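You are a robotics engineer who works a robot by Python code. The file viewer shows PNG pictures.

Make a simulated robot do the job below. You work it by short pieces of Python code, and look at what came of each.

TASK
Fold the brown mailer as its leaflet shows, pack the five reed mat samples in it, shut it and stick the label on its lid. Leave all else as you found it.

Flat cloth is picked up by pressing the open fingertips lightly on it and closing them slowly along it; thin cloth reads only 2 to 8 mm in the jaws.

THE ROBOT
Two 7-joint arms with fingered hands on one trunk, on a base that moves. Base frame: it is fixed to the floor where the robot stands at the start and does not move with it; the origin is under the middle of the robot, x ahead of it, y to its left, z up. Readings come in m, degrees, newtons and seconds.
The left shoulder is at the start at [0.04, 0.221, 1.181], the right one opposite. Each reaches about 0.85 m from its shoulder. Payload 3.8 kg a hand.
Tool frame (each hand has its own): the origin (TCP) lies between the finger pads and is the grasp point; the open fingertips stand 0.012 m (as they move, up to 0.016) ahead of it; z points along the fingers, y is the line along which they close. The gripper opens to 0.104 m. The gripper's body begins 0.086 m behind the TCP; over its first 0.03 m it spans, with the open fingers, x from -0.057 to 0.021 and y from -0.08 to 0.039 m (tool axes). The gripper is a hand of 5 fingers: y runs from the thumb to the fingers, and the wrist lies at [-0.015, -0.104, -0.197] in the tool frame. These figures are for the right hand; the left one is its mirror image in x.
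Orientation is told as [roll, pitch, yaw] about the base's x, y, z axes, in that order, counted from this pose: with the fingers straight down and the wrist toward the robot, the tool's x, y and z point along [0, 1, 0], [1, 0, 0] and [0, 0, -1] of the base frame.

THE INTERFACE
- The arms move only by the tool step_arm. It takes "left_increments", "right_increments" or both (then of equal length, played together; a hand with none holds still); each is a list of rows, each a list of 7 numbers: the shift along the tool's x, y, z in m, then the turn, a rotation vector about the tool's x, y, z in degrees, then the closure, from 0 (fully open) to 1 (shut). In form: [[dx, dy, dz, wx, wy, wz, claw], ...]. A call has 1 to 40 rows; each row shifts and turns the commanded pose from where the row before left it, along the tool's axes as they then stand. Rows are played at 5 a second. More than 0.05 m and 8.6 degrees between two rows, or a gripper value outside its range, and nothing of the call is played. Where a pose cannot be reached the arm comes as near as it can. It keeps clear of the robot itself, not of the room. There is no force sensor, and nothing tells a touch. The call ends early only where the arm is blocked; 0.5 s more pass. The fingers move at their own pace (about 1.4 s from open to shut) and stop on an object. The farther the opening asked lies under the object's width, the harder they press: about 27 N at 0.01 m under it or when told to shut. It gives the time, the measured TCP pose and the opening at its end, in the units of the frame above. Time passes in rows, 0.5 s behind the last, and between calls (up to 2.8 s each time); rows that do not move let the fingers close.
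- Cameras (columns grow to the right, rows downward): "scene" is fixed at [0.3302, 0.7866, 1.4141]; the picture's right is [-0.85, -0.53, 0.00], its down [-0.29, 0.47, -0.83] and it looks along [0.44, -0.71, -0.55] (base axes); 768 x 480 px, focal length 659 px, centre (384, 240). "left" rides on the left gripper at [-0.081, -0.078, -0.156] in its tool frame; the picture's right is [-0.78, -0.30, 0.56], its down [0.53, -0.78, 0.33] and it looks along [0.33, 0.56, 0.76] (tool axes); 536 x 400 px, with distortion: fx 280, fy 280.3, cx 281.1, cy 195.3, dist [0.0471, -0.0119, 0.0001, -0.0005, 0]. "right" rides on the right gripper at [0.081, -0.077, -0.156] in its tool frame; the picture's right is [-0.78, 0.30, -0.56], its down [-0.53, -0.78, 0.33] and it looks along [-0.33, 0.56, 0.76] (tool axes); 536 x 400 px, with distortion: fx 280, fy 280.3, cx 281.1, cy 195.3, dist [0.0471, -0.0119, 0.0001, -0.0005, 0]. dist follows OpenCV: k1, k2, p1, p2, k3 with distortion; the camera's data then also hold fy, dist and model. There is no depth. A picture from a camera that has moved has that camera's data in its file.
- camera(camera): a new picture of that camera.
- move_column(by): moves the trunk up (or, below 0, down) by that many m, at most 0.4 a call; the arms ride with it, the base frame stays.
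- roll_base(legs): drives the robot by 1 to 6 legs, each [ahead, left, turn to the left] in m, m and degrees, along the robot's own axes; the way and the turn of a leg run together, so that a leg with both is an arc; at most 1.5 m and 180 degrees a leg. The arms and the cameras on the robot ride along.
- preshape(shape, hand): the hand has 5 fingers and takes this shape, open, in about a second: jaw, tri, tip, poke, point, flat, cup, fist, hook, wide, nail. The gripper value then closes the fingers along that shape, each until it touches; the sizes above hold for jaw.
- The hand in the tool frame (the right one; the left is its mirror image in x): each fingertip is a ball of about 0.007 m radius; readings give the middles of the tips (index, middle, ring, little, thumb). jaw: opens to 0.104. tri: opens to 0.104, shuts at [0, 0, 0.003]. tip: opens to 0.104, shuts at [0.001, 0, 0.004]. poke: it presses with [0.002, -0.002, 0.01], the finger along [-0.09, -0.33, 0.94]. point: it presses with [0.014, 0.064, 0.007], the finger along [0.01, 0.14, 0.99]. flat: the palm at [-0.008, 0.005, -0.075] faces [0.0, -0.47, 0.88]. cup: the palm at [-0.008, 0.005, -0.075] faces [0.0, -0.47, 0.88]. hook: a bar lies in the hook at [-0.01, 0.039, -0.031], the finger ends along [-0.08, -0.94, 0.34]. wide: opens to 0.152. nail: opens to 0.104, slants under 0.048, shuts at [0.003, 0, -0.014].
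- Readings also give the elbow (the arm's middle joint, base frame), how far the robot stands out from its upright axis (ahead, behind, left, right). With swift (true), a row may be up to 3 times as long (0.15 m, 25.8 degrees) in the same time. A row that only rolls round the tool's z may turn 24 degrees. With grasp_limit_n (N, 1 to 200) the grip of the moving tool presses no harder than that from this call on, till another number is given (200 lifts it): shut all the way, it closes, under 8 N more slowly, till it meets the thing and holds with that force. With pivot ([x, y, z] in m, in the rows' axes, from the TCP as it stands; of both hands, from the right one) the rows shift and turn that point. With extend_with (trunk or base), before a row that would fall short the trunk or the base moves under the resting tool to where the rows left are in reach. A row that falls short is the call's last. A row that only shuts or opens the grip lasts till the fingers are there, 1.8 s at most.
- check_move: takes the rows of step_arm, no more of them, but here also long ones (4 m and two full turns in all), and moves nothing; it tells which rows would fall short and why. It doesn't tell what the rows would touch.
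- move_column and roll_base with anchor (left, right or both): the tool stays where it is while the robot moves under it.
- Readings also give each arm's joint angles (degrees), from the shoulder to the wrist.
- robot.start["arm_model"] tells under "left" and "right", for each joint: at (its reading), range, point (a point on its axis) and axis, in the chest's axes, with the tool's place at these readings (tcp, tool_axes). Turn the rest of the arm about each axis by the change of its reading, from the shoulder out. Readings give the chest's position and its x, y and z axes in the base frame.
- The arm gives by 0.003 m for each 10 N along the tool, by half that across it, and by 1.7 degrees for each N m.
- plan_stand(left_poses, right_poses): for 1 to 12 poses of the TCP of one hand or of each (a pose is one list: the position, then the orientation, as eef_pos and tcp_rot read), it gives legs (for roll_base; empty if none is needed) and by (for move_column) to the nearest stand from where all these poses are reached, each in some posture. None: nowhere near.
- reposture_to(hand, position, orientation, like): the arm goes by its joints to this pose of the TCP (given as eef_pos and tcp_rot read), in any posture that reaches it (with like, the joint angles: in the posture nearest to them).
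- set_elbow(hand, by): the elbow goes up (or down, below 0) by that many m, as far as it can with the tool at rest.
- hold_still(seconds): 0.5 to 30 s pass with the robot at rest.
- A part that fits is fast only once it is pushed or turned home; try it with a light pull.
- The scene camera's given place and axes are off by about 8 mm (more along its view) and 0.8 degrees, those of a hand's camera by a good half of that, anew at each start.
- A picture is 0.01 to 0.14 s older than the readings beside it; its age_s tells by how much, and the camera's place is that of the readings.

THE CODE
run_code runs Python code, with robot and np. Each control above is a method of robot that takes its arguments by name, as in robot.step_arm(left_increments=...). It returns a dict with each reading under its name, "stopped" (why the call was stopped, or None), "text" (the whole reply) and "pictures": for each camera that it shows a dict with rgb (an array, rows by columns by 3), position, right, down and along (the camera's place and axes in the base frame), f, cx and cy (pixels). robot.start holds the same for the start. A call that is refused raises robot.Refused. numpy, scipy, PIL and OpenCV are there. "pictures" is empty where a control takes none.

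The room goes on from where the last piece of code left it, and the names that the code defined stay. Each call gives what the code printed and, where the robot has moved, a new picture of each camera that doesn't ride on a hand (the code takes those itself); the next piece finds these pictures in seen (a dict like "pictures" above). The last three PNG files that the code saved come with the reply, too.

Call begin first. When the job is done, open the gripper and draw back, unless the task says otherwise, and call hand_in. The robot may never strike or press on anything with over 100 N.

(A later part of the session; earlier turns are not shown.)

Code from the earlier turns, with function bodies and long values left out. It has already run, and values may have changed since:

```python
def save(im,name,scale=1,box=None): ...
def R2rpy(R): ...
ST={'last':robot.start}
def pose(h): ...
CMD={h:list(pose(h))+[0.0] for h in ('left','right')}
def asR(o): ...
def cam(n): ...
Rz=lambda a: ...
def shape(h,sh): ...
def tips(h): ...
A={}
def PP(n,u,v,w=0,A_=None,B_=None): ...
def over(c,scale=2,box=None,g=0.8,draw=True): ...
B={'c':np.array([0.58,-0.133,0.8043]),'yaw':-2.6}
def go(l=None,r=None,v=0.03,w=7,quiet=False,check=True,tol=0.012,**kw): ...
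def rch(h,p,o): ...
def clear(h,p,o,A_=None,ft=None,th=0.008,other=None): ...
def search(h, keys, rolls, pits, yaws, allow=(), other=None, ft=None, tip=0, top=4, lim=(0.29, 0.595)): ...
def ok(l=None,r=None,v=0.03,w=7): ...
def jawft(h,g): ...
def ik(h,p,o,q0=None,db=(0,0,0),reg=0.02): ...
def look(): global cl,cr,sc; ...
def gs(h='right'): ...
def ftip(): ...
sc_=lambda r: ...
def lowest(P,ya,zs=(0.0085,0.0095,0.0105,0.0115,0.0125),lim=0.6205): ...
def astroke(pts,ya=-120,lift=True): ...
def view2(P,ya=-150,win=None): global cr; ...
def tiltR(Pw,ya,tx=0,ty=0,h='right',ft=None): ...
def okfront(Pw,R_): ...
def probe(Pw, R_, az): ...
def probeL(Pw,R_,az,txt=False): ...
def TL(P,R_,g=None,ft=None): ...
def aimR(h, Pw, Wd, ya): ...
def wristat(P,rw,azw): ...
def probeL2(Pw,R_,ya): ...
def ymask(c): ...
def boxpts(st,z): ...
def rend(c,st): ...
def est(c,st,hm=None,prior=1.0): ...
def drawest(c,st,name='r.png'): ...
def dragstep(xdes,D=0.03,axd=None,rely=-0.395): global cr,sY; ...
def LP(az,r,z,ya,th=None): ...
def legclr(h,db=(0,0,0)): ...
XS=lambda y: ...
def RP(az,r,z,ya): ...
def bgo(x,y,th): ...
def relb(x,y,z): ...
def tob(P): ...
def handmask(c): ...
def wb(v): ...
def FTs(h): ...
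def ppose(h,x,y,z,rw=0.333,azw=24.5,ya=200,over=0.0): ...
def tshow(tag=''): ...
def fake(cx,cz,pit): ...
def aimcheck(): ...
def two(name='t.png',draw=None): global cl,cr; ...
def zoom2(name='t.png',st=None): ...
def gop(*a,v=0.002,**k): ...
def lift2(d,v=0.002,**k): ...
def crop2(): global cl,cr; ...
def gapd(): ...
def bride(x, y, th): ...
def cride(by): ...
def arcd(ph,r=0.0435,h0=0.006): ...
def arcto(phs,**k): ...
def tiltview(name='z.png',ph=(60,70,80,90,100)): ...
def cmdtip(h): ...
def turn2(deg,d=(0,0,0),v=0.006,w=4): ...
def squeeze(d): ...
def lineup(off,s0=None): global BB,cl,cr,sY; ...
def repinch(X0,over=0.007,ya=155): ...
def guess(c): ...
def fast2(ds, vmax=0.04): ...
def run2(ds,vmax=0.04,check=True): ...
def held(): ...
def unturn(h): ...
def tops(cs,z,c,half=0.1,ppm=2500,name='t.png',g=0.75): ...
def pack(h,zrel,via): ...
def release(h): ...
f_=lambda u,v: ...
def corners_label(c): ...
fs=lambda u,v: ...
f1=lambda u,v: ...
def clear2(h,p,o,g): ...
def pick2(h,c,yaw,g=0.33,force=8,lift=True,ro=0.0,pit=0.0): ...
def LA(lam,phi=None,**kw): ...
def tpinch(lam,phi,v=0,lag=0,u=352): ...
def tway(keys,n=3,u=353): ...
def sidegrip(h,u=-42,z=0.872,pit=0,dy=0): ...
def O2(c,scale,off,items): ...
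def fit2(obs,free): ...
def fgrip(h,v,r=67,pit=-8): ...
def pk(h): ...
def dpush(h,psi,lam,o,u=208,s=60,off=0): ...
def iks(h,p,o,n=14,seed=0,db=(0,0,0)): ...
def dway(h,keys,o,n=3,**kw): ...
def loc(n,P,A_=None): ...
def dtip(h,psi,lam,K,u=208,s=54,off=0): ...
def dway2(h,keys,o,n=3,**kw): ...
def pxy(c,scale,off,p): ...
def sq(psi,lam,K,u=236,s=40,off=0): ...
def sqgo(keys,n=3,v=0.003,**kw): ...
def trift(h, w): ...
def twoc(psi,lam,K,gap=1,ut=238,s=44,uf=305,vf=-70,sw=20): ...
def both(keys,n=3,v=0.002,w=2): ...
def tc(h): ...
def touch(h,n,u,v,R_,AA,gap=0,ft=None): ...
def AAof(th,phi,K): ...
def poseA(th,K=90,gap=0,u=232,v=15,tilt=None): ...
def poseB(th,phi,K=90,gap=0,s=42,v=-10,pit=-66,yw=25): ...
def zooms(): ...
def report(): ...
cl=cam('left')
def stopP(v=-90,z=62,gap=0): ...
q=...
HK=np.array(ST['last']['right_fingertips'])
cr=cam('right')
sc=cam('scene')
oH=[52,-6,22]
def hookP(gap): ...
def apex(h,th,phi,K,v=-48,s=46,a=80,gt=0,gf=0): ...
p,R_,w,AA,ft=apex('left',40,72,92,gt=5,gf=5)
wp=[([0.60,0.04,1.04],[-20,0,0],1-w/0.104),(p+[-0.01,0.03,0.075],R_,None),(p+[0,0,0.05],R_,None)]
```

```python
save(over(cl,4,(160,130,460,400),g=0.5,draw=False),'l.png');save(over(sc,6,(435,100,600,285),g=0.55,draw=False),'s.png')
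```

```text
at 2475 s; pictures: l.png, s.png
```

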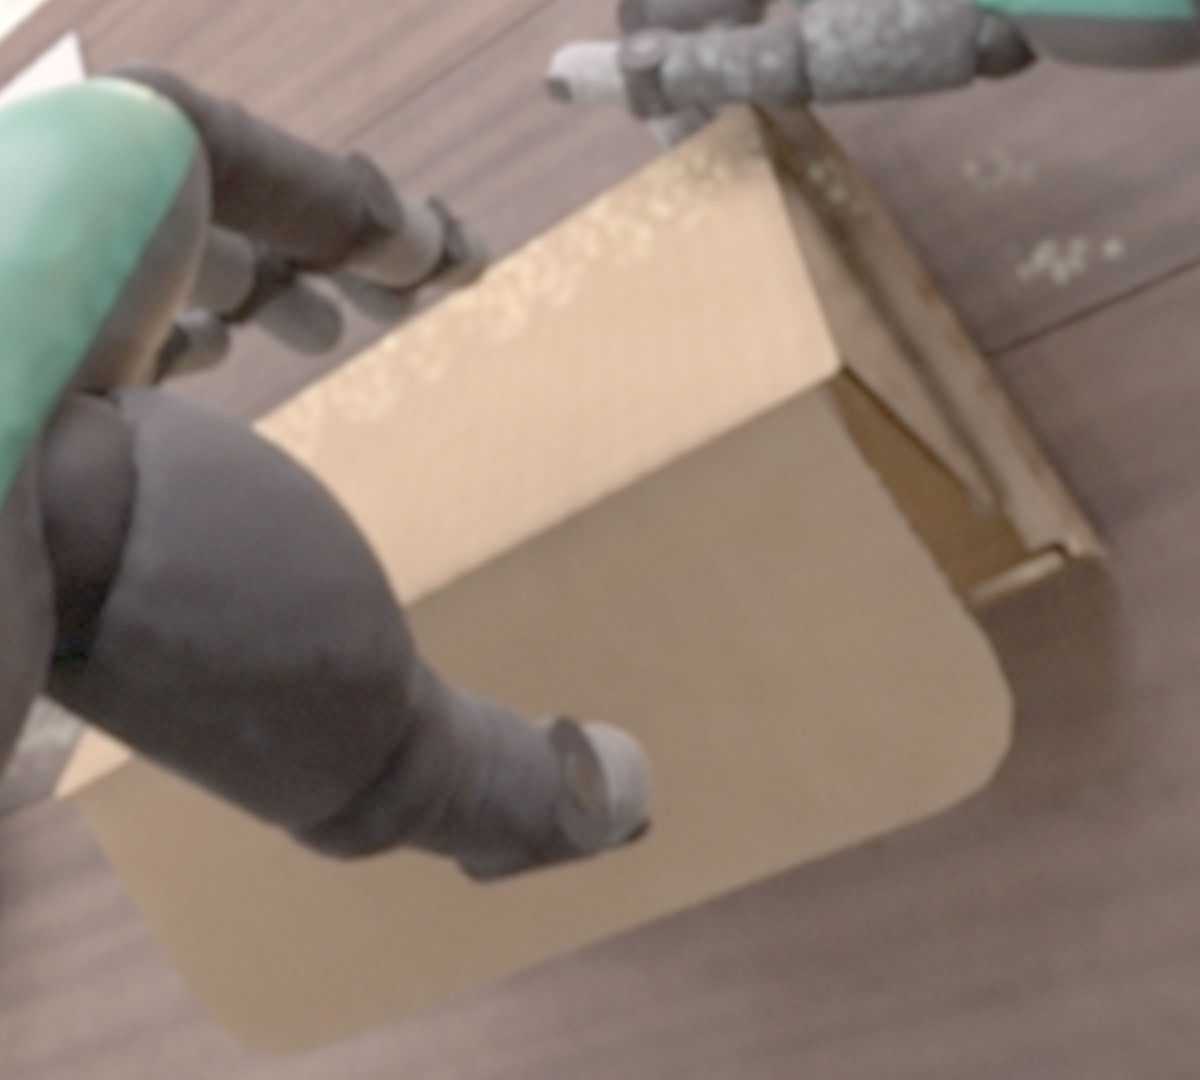

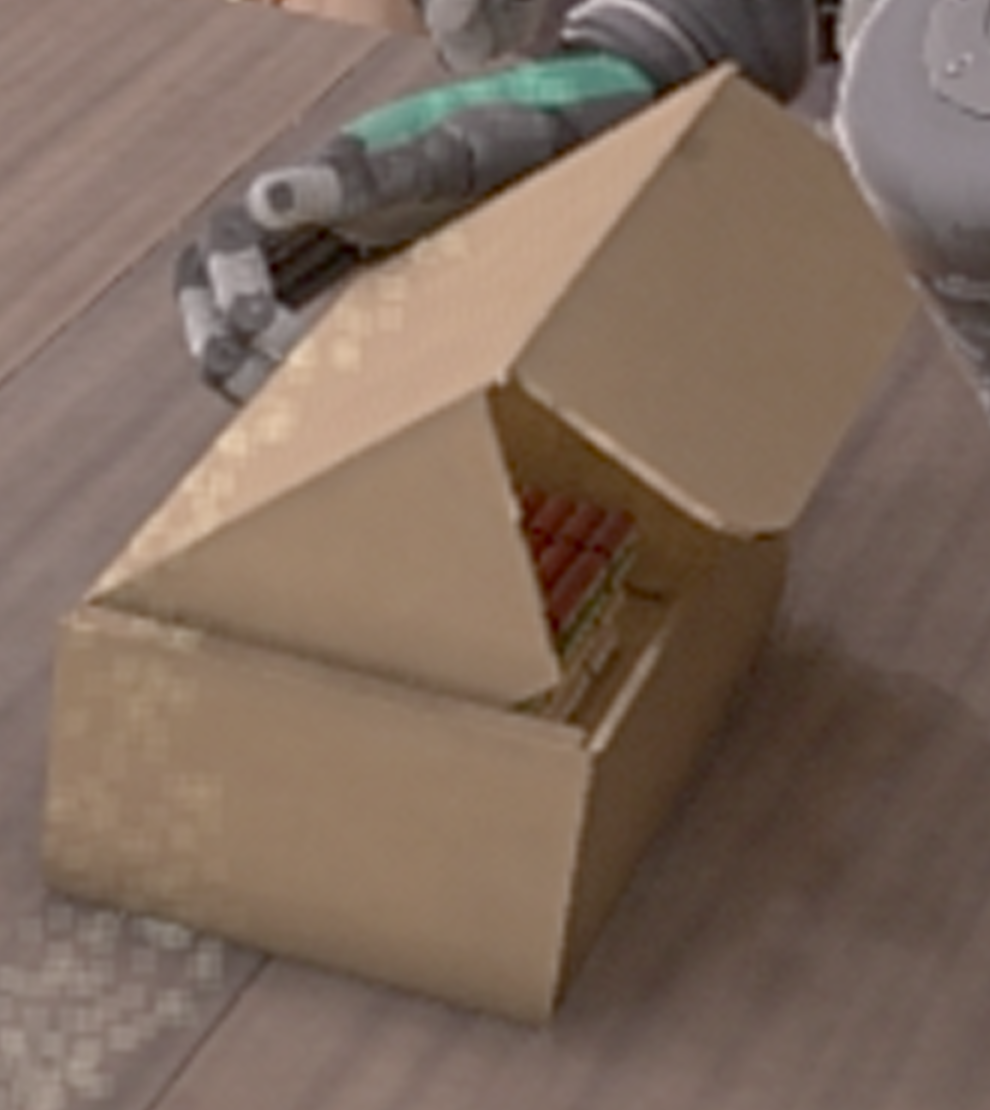

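```python
oL=O2(cl,4,(160,130),[('lid',288.5,-105,-2,840,368),('lid',288.5,105,-2,57,797),('DR',255,-179,-2,993,515),('F',-153,-114,-1,1060,555),('tuck',359,-94,-2,1012,738),('tuck',364,-82,-2,985,790),('SR',-71,-200,-2,1080,550),('SR',-71,-117,-2,1107,560),('lid',153.5,-105,-2,752,108)])
oS=O2(sc,6,(435,100),[('lid',288.5,-105,-2,727,62),('lid',288.5,105,-2,507,375),('DL',255,179,-2,558,683),('SL',71,117,-2,42,885),('SL',-71,117,-2,552,1025),('SL',-71,200,-2,588,750),('SL',71,200,-2,65,620),('F',-153,114,-1,597,748),('lid',153.5,105,-2,90,597),('tuck',359,94,-2,757,533)])
r_=fit2(oL+oS,['x','y','yaw','K','F','lid','tuck']);th=report();print(loc('K',tips('right')[:3]))
```

```text
{'x': 65.98, 'y': -13.53, 'yaw': 5.17, 'K': 91.86, 'F': 90.61, 'lid': 46.77, 'tuck': 70.1} lam 48.6 res [1.  2.  1.6 1.  0.8 4.9 2.1 2.3 2.2 0.4 1.5 0.9 0.6 0.8 1.5 1.7 0.6 0.8 0.1]
theta 41.4 tip [-101.4    0.   138.5] F [-69.1  30.   83. ] r_tip 177.4 D 136.4
[[264.1, -54.2, -47.1], [263.7, -38.2, -50.2], [345.6, -50.8, 4.3]] [[243.2, -85.0, 144.6], [246.5, -88.6, 163.2], [212.8, -76.6, 104.6]]
[[ 137.5  -85.    -7.4]
 [ 119.4  -88.6  -12.9]
 [ 108.2 -105.3  -13.6]]
at 2475 s; pictures: none, as the robot has not moved
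```

```python
def ap(th,phi,**kw):
    p,R_,w,AA,ft=apex('left',th,phi,92,**kw);return (p,R_,float(1-w/0.104))
p,R_,g=ap(41.4,70,gt=3,gf=3)
go(l=[(p+[0,0,0.02],R_,None),(p,R_,None)],v=0.008);gs('left')
for th,phi in [(41,72),(40,84),(39,97)]:
    go(l=[ap(th,phi)],v=0.05,w=8.4);gs('left')
A.update(AAof(38,94,92))
cl=cam('left');sc=cam('scene');cr=cam('right')
def zoom2(draw=False): save(over(cl,3.5,(160,60,500,400),g=0.5,draw=draw),'l.png');save(over(sc,6,(435,100,600,285),g=0.55,draw=draw),'s.png')
zoom2(True)
```

```text
left [ 0.6331 -0.1873  0.9596] [0.3, 9.7, 5.5] w 0.0858 err [ 0.0007 -0.0013 -0.0007] rot err 0.4 J [55.9, 12.5, -67.4, 96.0, 28.2, -97.3, 71.7]
w 0.0858 tips [[-5.4, 45.5, 6.6], [11.4, 49.0, 3.8], [0.3, -49.6, 3.2]] z [0.9454 0.9477 0.9648] t 2476.5
left [ 0.6302 -0.1857  0.956 ] [-0.2, 8.6, 5.3] w 0.0825 err [-0.0017  0.0004 -0.0004] rot err 0.3 J [55.3, 13.0, -67.9, 96.9, 27.0, -96.6, 72.5]
w 0.0825 tips [[-5.7, 48.8, 5.0], [11.0, 44.7, 4.1], [0.1, -44.4, 3.8]] z [0.9438 0.9452 0.9589] t 2477.2
left [ 0.6322 -0.1866  0.9505] [0.4, 2.2, 5.6] w 0.0707 err [-0.0004 -0.0006  0.0002] rot err 0.6 J [55.2, 14.5, -72.2, 99.8, 21.0, -94.8, 76.3]
w 0.0707 tips [[-5.4, 43.1, 3.9], [11.1, 39.1, 4.7], [0.2, -41.2, 4.1]] z [0.9449 0.9444 0.948 ] t 2478.2
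left [ 0.6347 -0.1877  0.9455] [-0.2, -4.4, 5.5] w 0.0641 err [ 0.     -0.0019  0.0009] rot err 0.4 J [54.2, 15.6, -75.7, 102.4, 13.5, -93.2, 79.8]
w 0.0641 tips [[-5.7, 38.6, 3.7], [10.5, 35.7, 4.0], [0.2, -39.1, 3.7]] z [0.9448 0.9442 0.9388] t 2478.9
at 2479 s; pictures: scene, l.png, s.png
```

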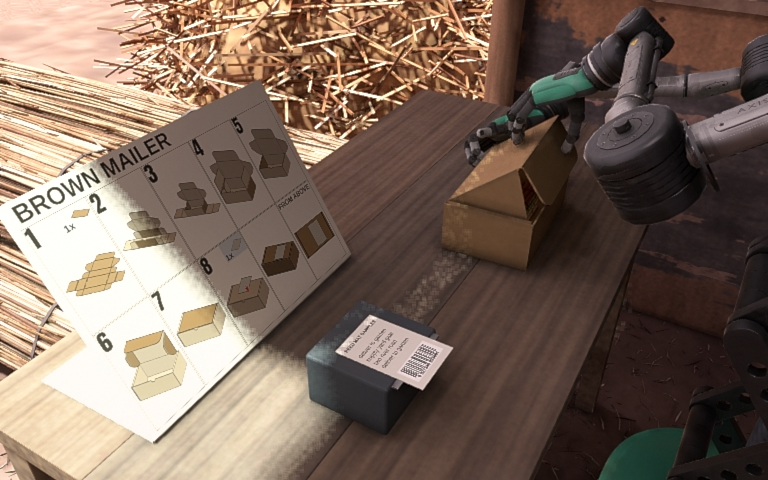

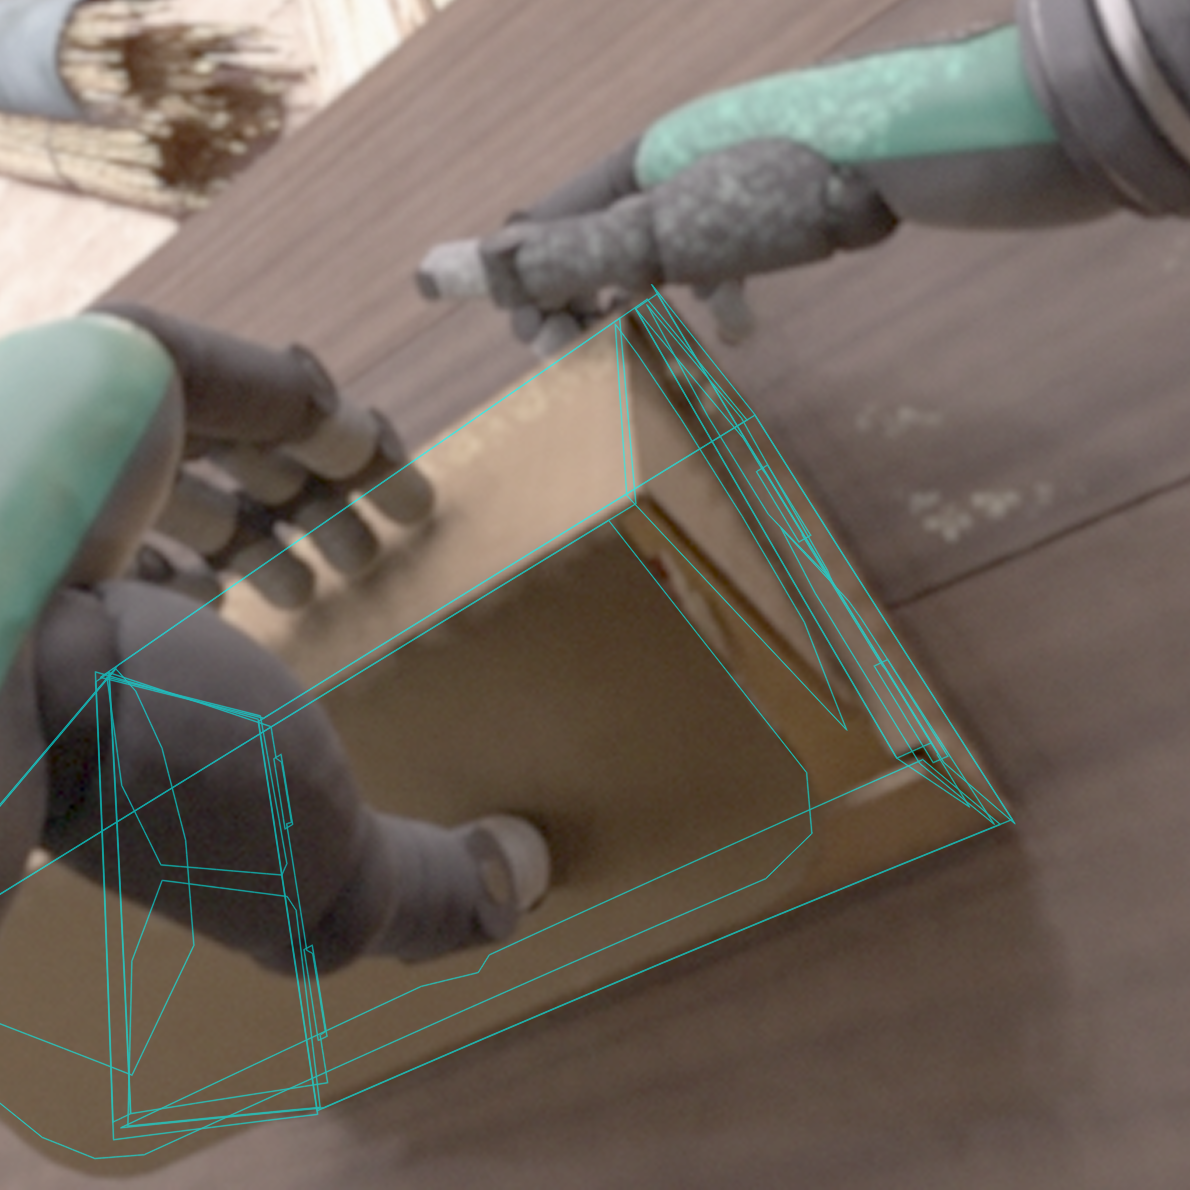

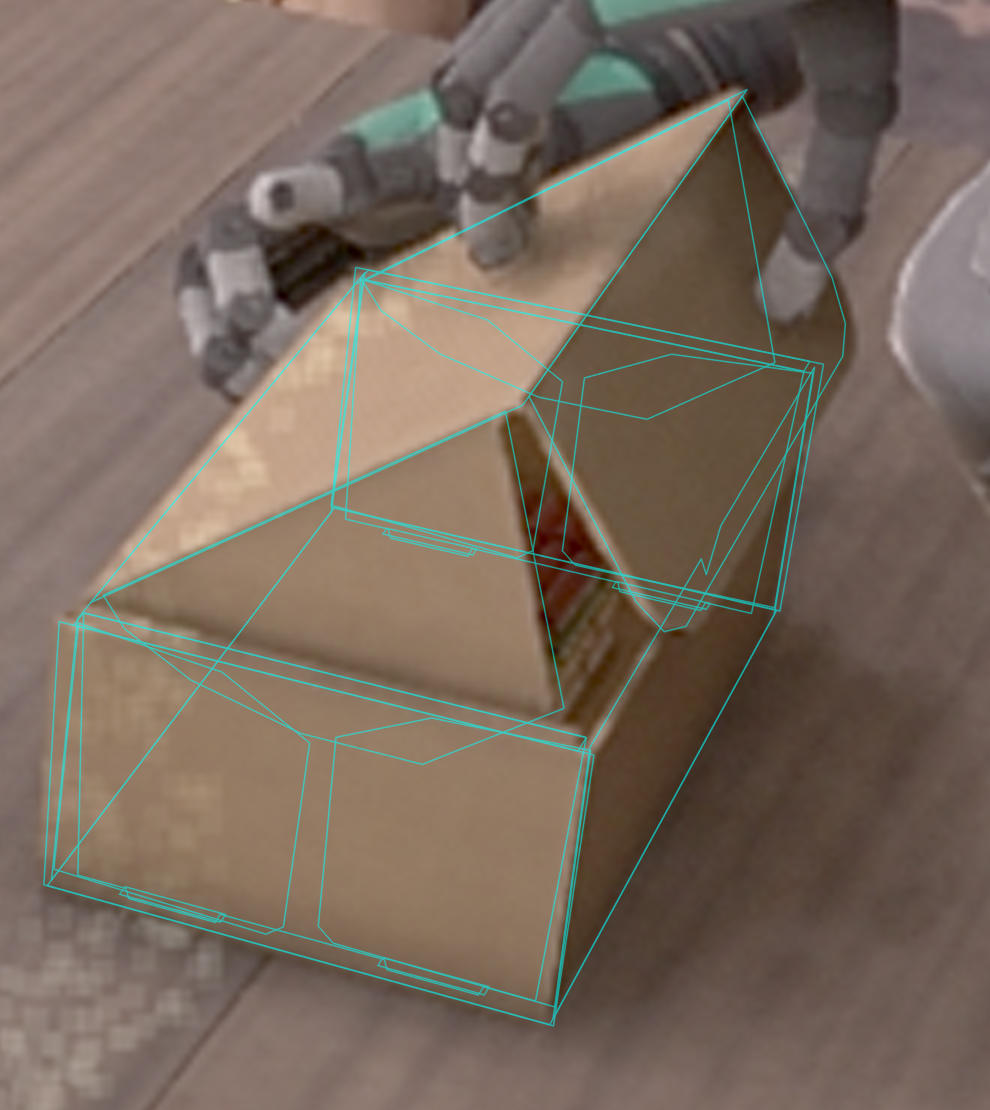

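```python
for th,phi in [(38.5,105),(38,113)]:
    go(l=[ap(th,phi)],v=0.05,w=8.4);gs('left')
A.update(AAof(37,108,92))
cl=cam('left');sc=cam('scene');cr=cam('right')
zoom2(False)
save(np.hstack([over(sc,10,(505,175,565,235),g=0.5,draw=False),over(sc,10,(505,175,565,235),g=0.5)]),'t.png')
```

```text
left [ 0.6357 -0.1856  0.9412] [0.3, -8.3, 5.3] w 0.0601 err [-0.0009  0.     -0.0005] rot err 0.4 J [53.7, 16.0, -77.9, 103.0, 8.9, -92.6, 81.5]
w 0.0601 tips [[-5.7, 38.2, 3.3], [10.9, 34.3, 4.0], [0.2, -37.5, 3.0]] z [0.9434 0.9422 0.9328] t 2479.7
left [ 0.6366 -0.1855  0.9405] [-0.1, -12.3, 5.4] w 0.0583 err [-0.0021 -0.0001  0.0013] rot err 0.2 J [53.3, 16.5, -79.9, 103.8, 4.2, -91.9, 83.6]
w 0.0583 tips [[-5.8, 36.2, 3.7], [10.9, 34.3, 4.0], [0.2, -37.5, 3.0]] z [0.9446 0.9439 0.9296] t 2480.4
at 2481 s; pictures: scene, l.png, s.png, t.png
```

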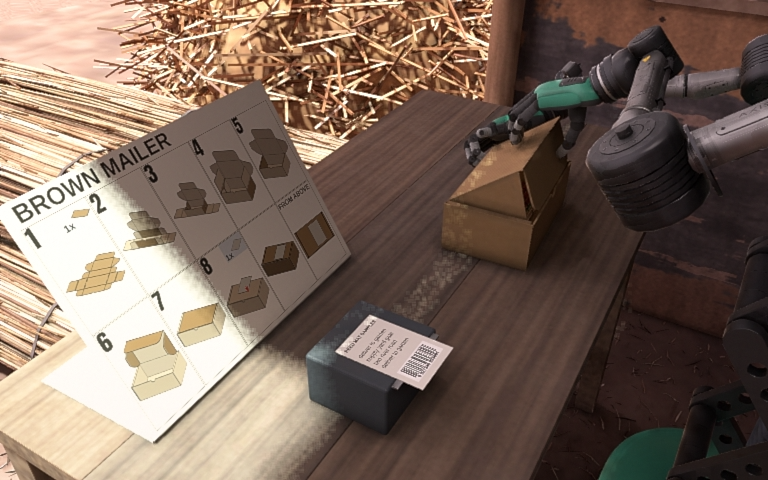

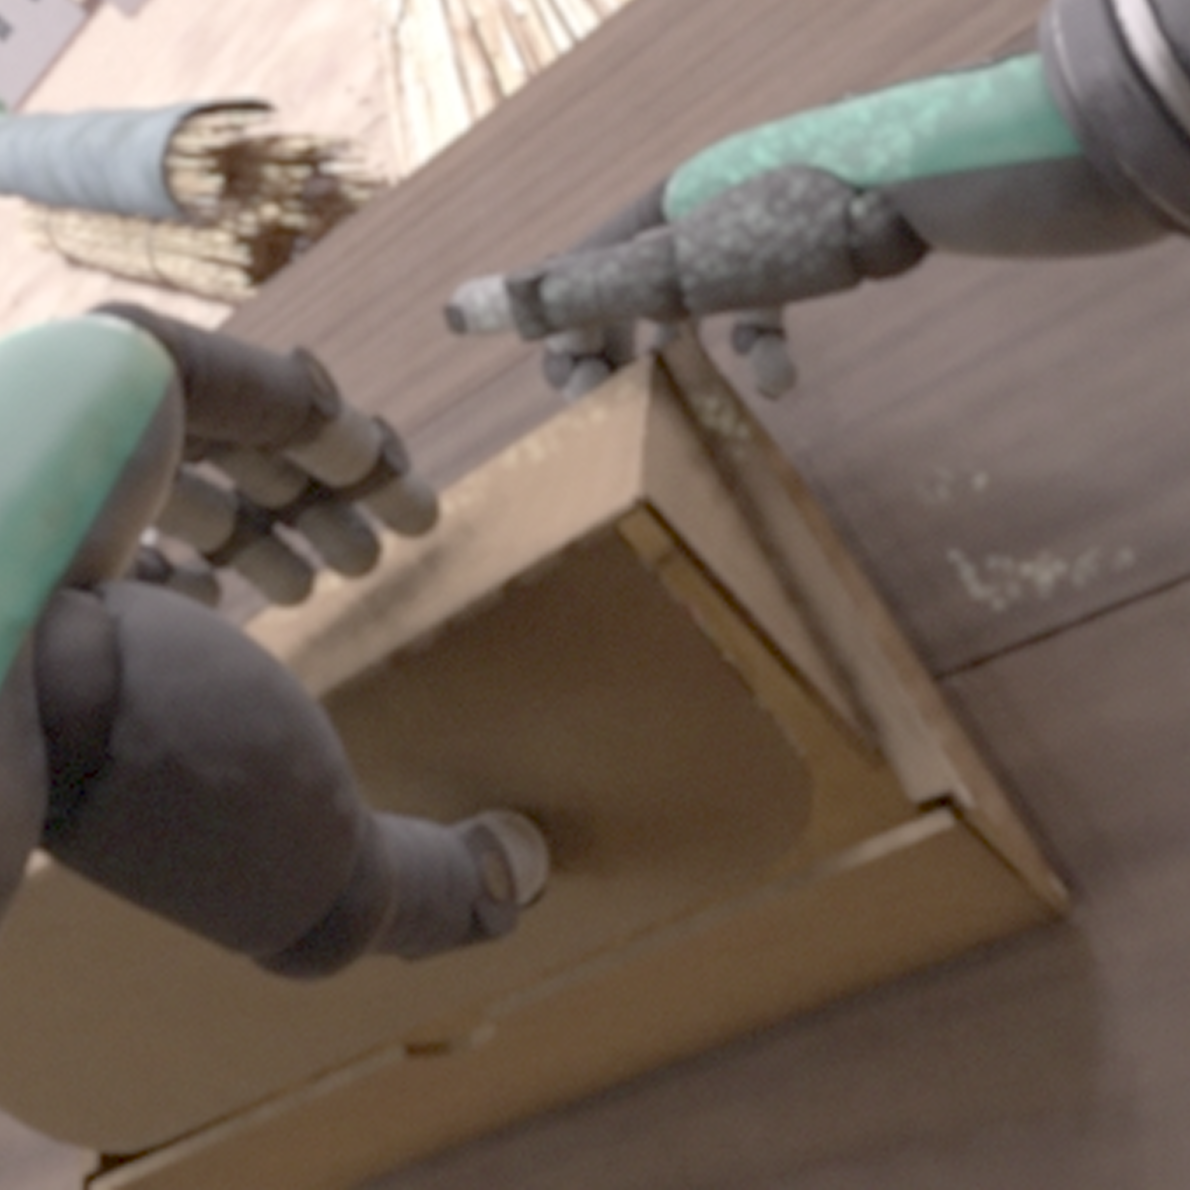

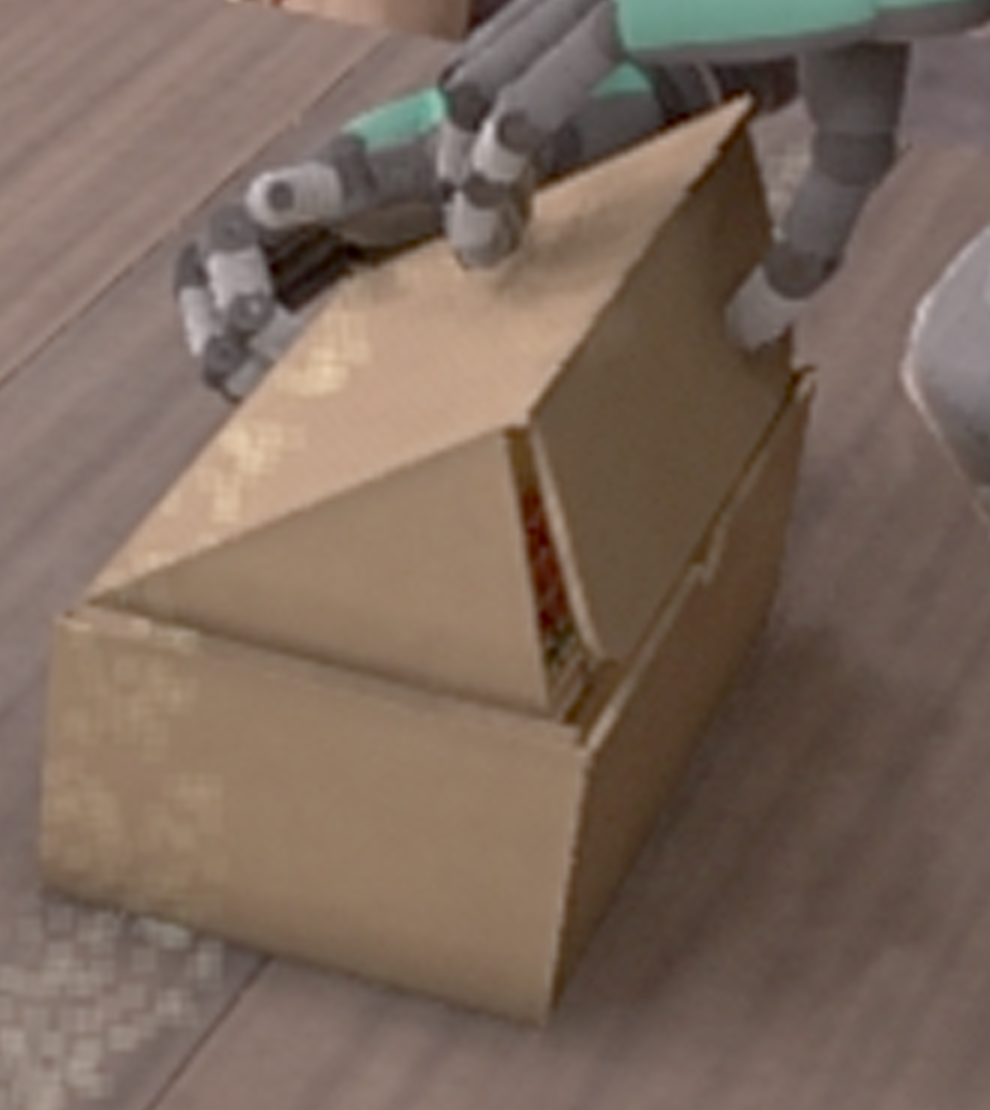

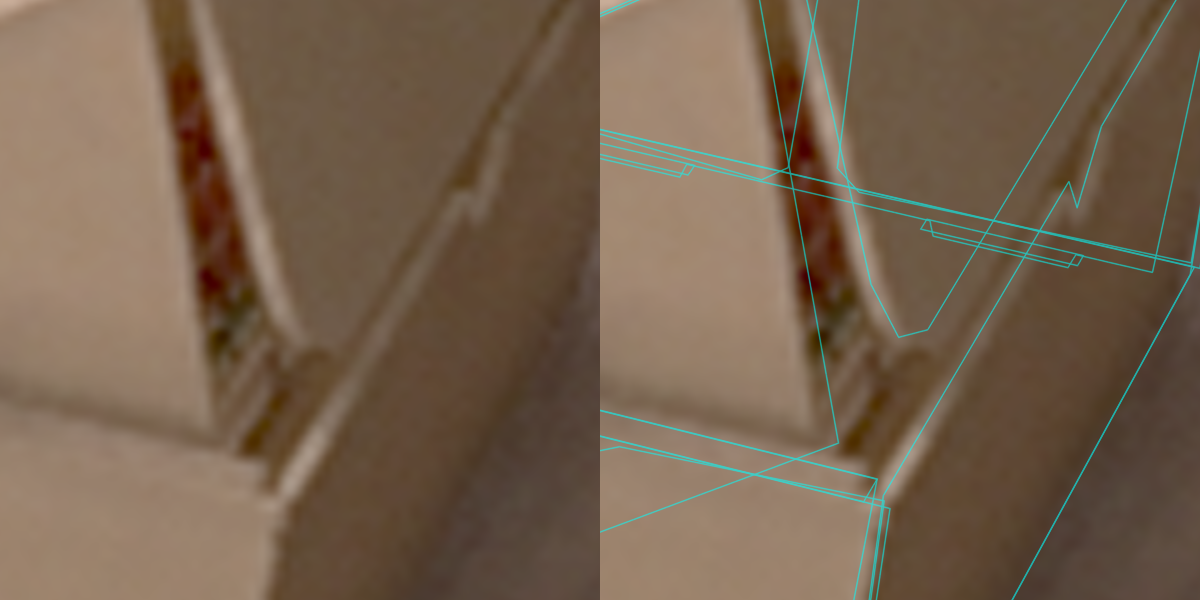

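```python
p,R_,g=ap(35.5,113)
go(l=[(p+[0.0012,0,0],R_,None)],v=0.002,w=2);gs('left')
A.update(AAof(34,108,92))
cl=cam('left');sc=cam('scene')
zoom2(False)
save(np.hstack([over(sc,10,(505,175,565,235),g=0.5,draw=False),over(sc,10,(505,175,565,235),g=0.5)]),'t.png')
```

```text
left [ 0.6368 -0.1853  0.9354] [0.0, -14.4, 5.5] w 0.0574 err [-0.001   0.0003  0.0003] rot err 0.5 J [52.7, 16.6, -81.3, 103.9, 1.2, -91.4, 85.0]
w 0.0574 tips [[-5.8, 36.2, 3.7], [11.1, 36.4, 3.7], [-0.4, -37.4, 2.2]] z [0.9408 0.9409 0.924 ] t 2481.6
at 2482 s; pictures: scene, l.png, s.png, t.png
```

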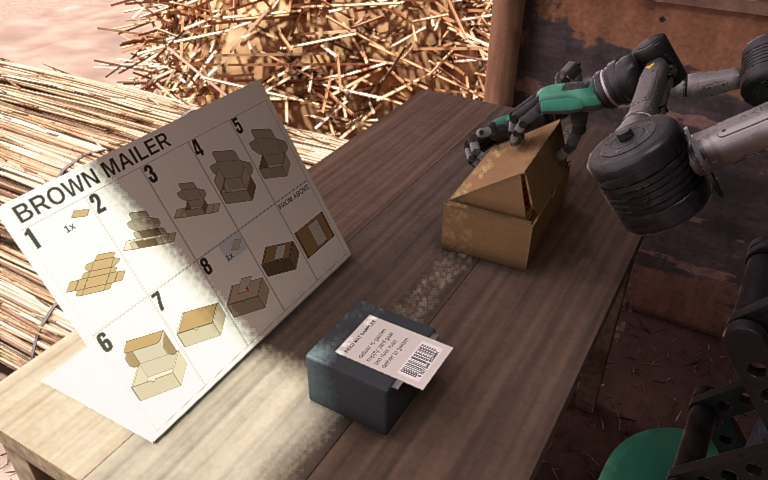

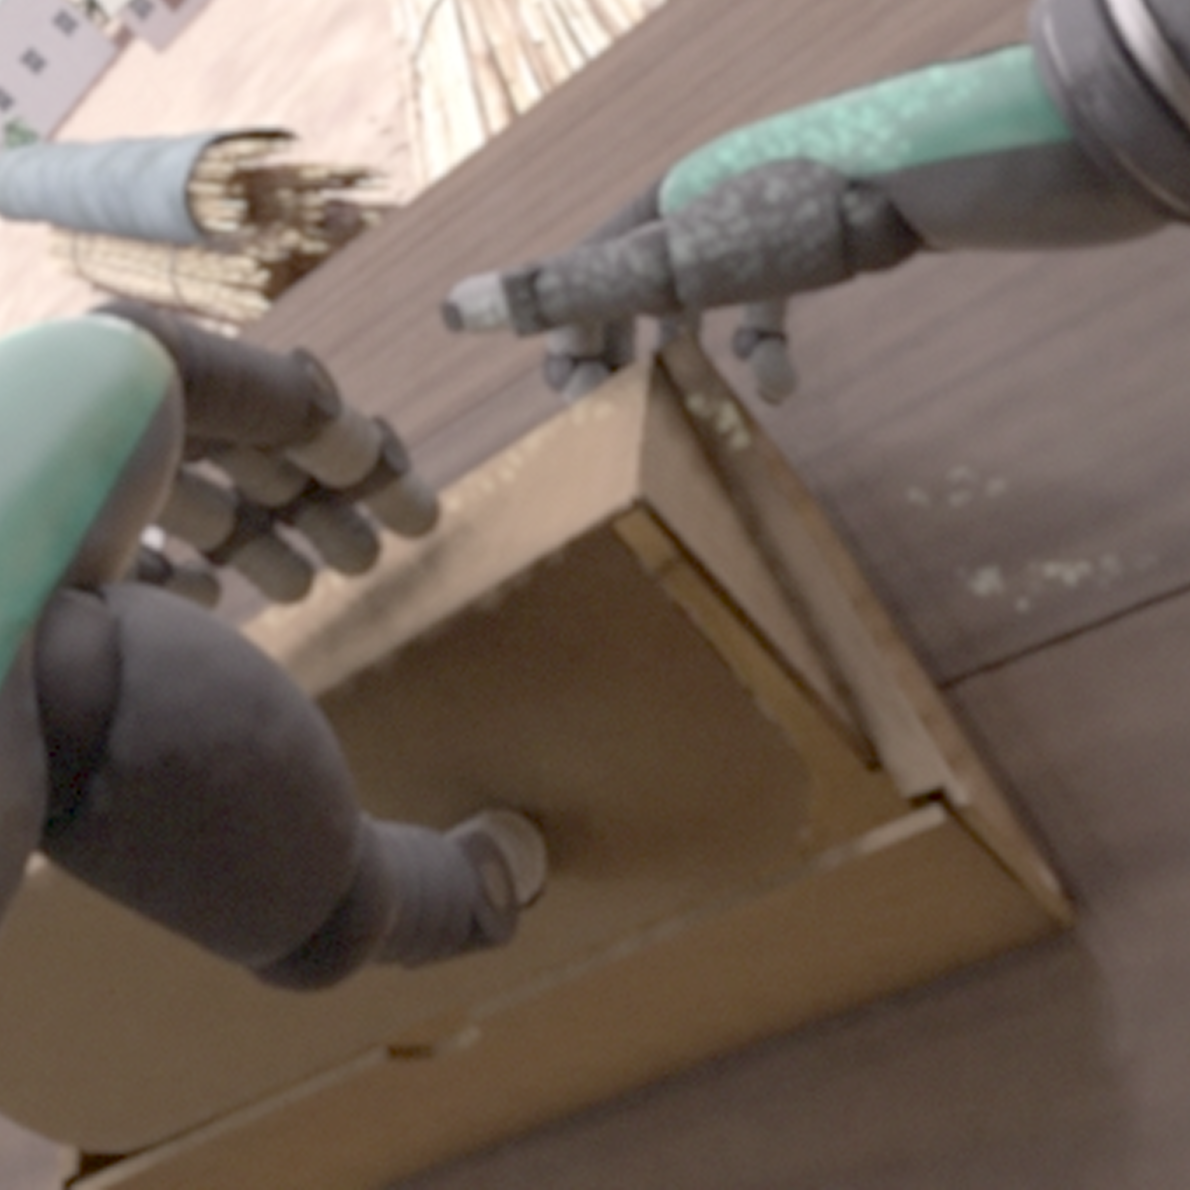

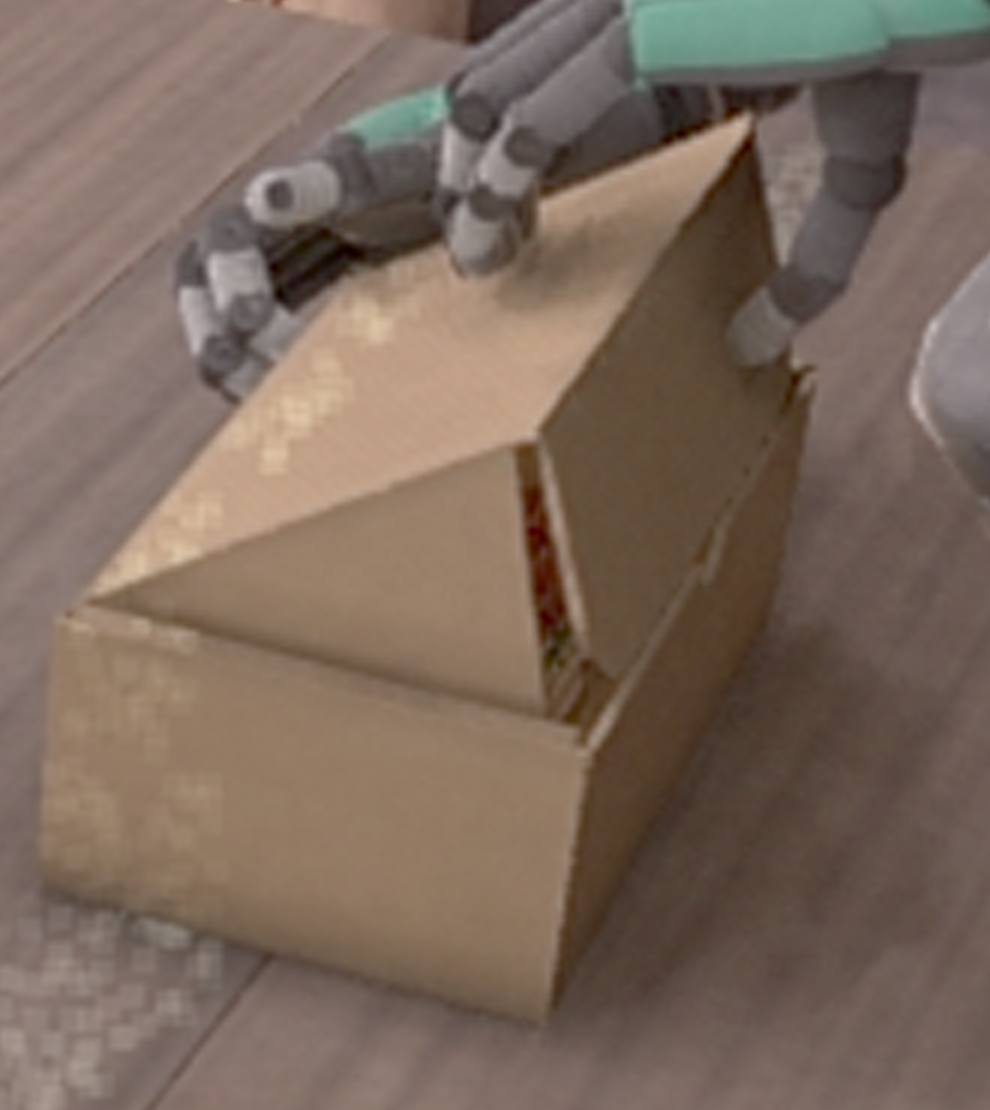

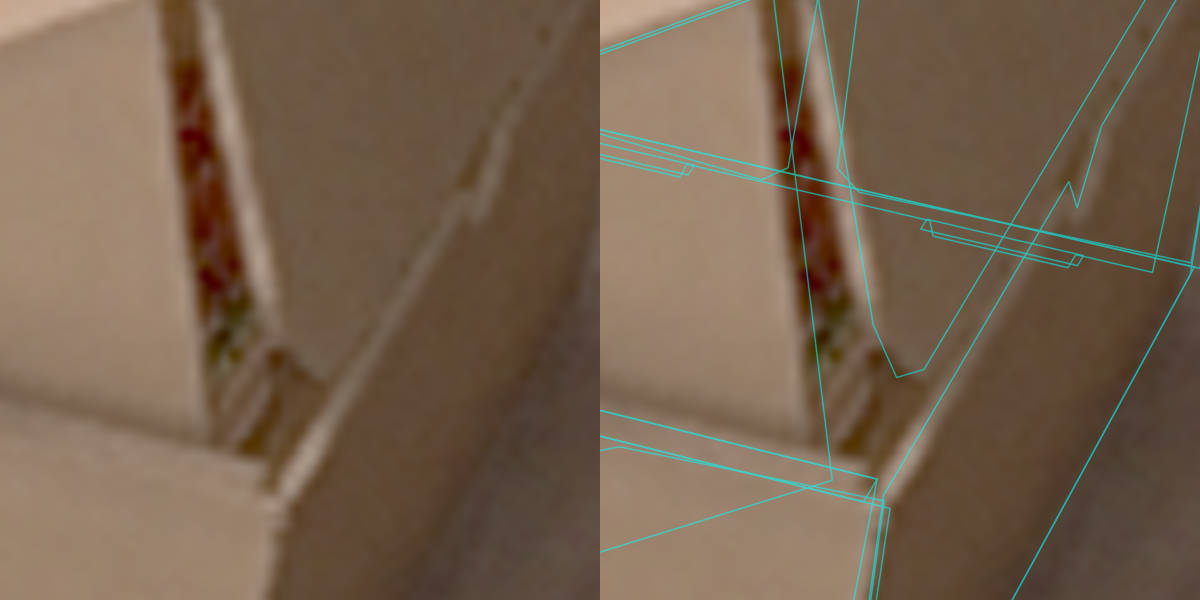

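```python
p,R_,g=ap(32,113);p2,R2,g=ap(29.5,113)
go(l=[(p+[0.0012,0,0],R_,None),(p2+[-0.0005,0,0],R2,None)],v=0.002,w=2);gs('left')
A.update(AAof(28.5,106,92))
cl=cam('left');sc=cam('scene')
zoom2(False)
```

```text
left [ 0.6306 -0.1864  0.9242] [0.2, -20.6, 5.1] w 0.0572 err [-0.0011 -0.0004 -0.0008] rot err 0.3 J [51.9, 17.0, -86.3, 104.6, -6.8, -91.6, 89.4]
w 0.0572 tips [[-5.8, 36.2, 3.7], [11.1, 36.4, 3.7], [-0.2, -35.9, 3.1]] z [0.9335 0.9336 0.9087] t 2483.6
at 2484 s; pictures: scene, l.png, s.png
```

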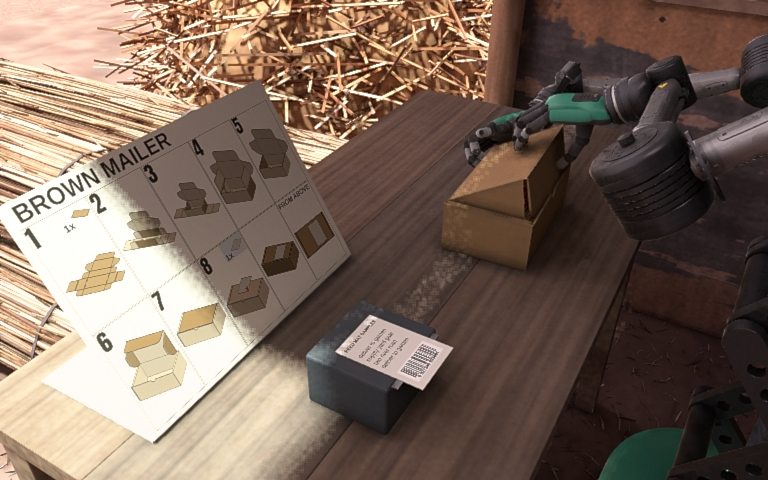

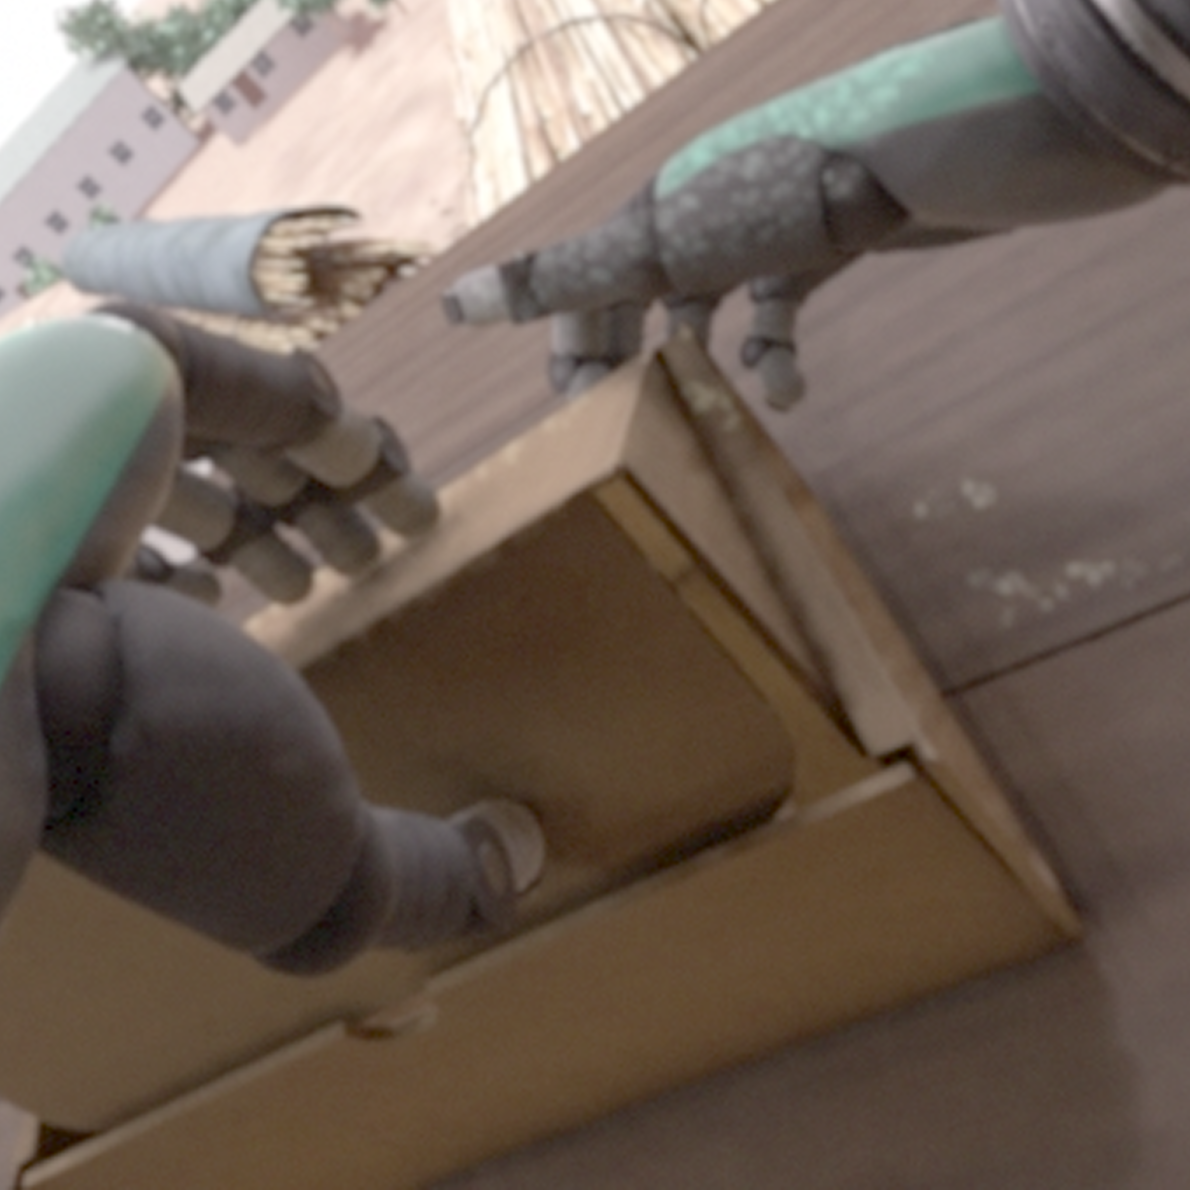

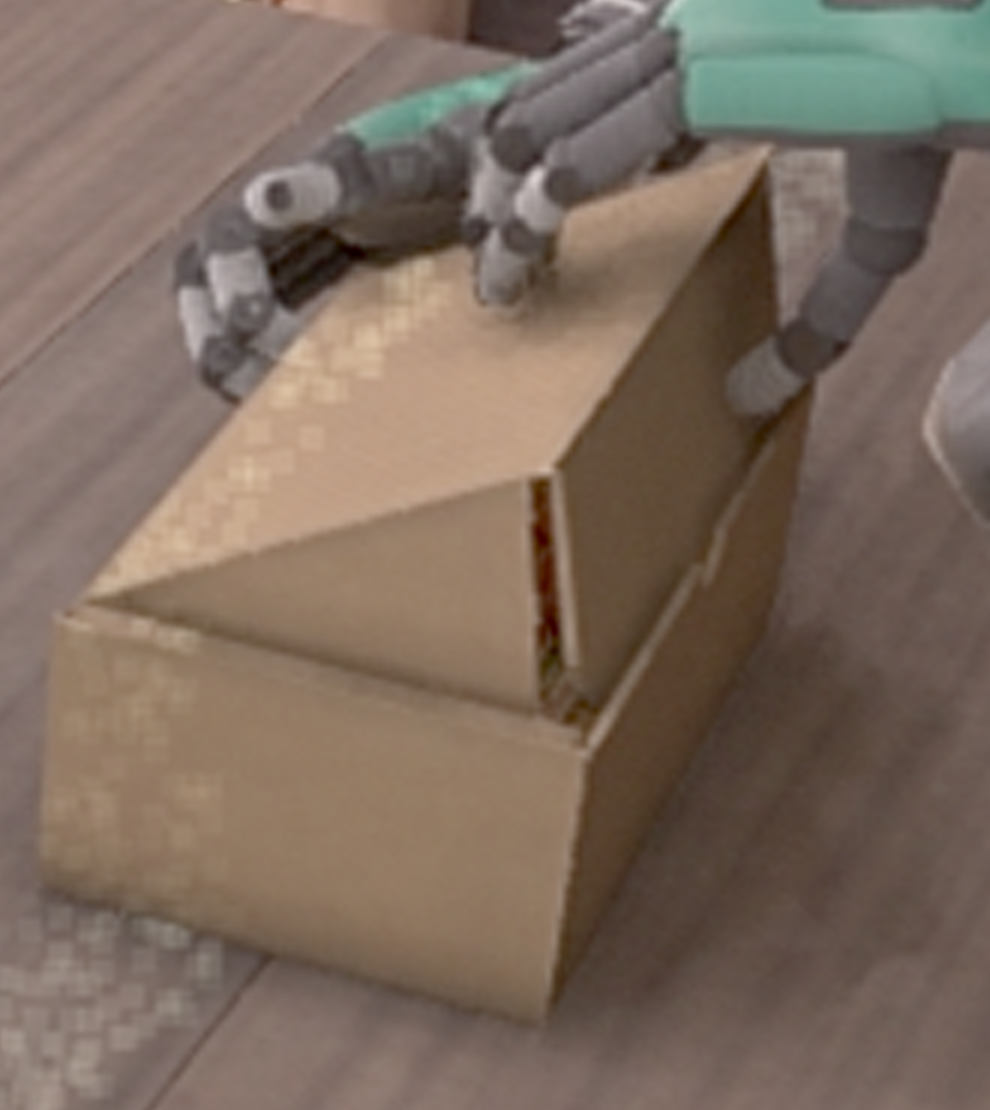

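```python
def lidpress(th,a=92,v=-30,gap=0,pit=-28,g=0.1,K=92):
    R_=asR([0,pit,B['yaw']]);ft=jawft('left',g)
    P=PP('lid',153.5+a,v,-9.4-gap,AAof(th,100,K))
    return (P-R_@ft[1],R_,g)
for th in (28,14,0):
    p,R_,g=lidpress(th);print(th,p.round(3),clear('left',p,R_,AAof(th,92+th*0.5,92),ft=jawft('left',g),th=0.025,other=pose('right')))
p,R_=CMD['left'][:2]
go(l=[(p-R_[:,1]*0.006+[0,0,0.002],None,CMD['left'][2]-0.15)],v=0.05)
go(l=[lidpress(29,gap=4)],v=0.008,w=3);gs('left')
go(l=[lidpress(t) for t in (27,22,17,12)],v=0.004);gs('left')
A.update(AAof(13,98,92))
cl=cam('left');sc=cam('scene');zoom2(False)
```

```text
28 [ 0.605 -0.182  0.918] middle3/lid:0 index3/lid:1 ring3/lid:3 little2/lid:10 little3/lid:10 little2/tuck:13 little3/tuck:13
14 [ 0.595 -0.182  0.897] middle3/lid:0 index3/lid:1 ring3/lid:4 little3/lid:16 index2/lid:17 middle2/lid:18 ring2/lid:19
0 [ 0.59  -0.183  0.875] middle3/lid:0 index3/lid:1 ring3/lid:4 little3/lid:19 middle2/lid:20 index2/lid:20 ring2/lid:22
left [ 0.6251 -0.1862  0.9235] [0.3, -20.6, 5.2] w 0.0754 err [-0.001   0.0003 -0.0014] rot err 0.4 J [51.5, 17.1, -86.6, 105.3, -7.3, -92.3, 89.5]
left [ 0.6081 -0.1831  0.9216] [0.0, -28.0, 5.1] w 0.0947 err [ 0.0006 -0.0019 -0.0008] rot err 0.1 J [49.6, 18.1, -91.8, 108.1, -17.8, -95.0, 93.8]
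w 0.0947 tips [[-6.0, 53.4, 4.1], [10.8, 53.9, 4.1], [0.5, -54.8, 2.8]] z [0.943  0.9433 0.8934] t 2485.4
left [ 0.5925 -0.1824  0.895 ] [0.0, -28.0, 5.2] w 0.0938 err [-0.001   0.0001  0.0006] rot err 0.0 J [47.7, 17.5, -94.8, 105.9, -20.4, -94.7, 97.1]
w 0.0938 tips [[-6.0, 53.4, 4.1], [11.4, 53.1, 4.2], [0.5, -54.8, 2.8]] z [0.9164 0.9162 0.8668] t 2488.1
at 2488 s; pictures: scene, l.png, s.png
```

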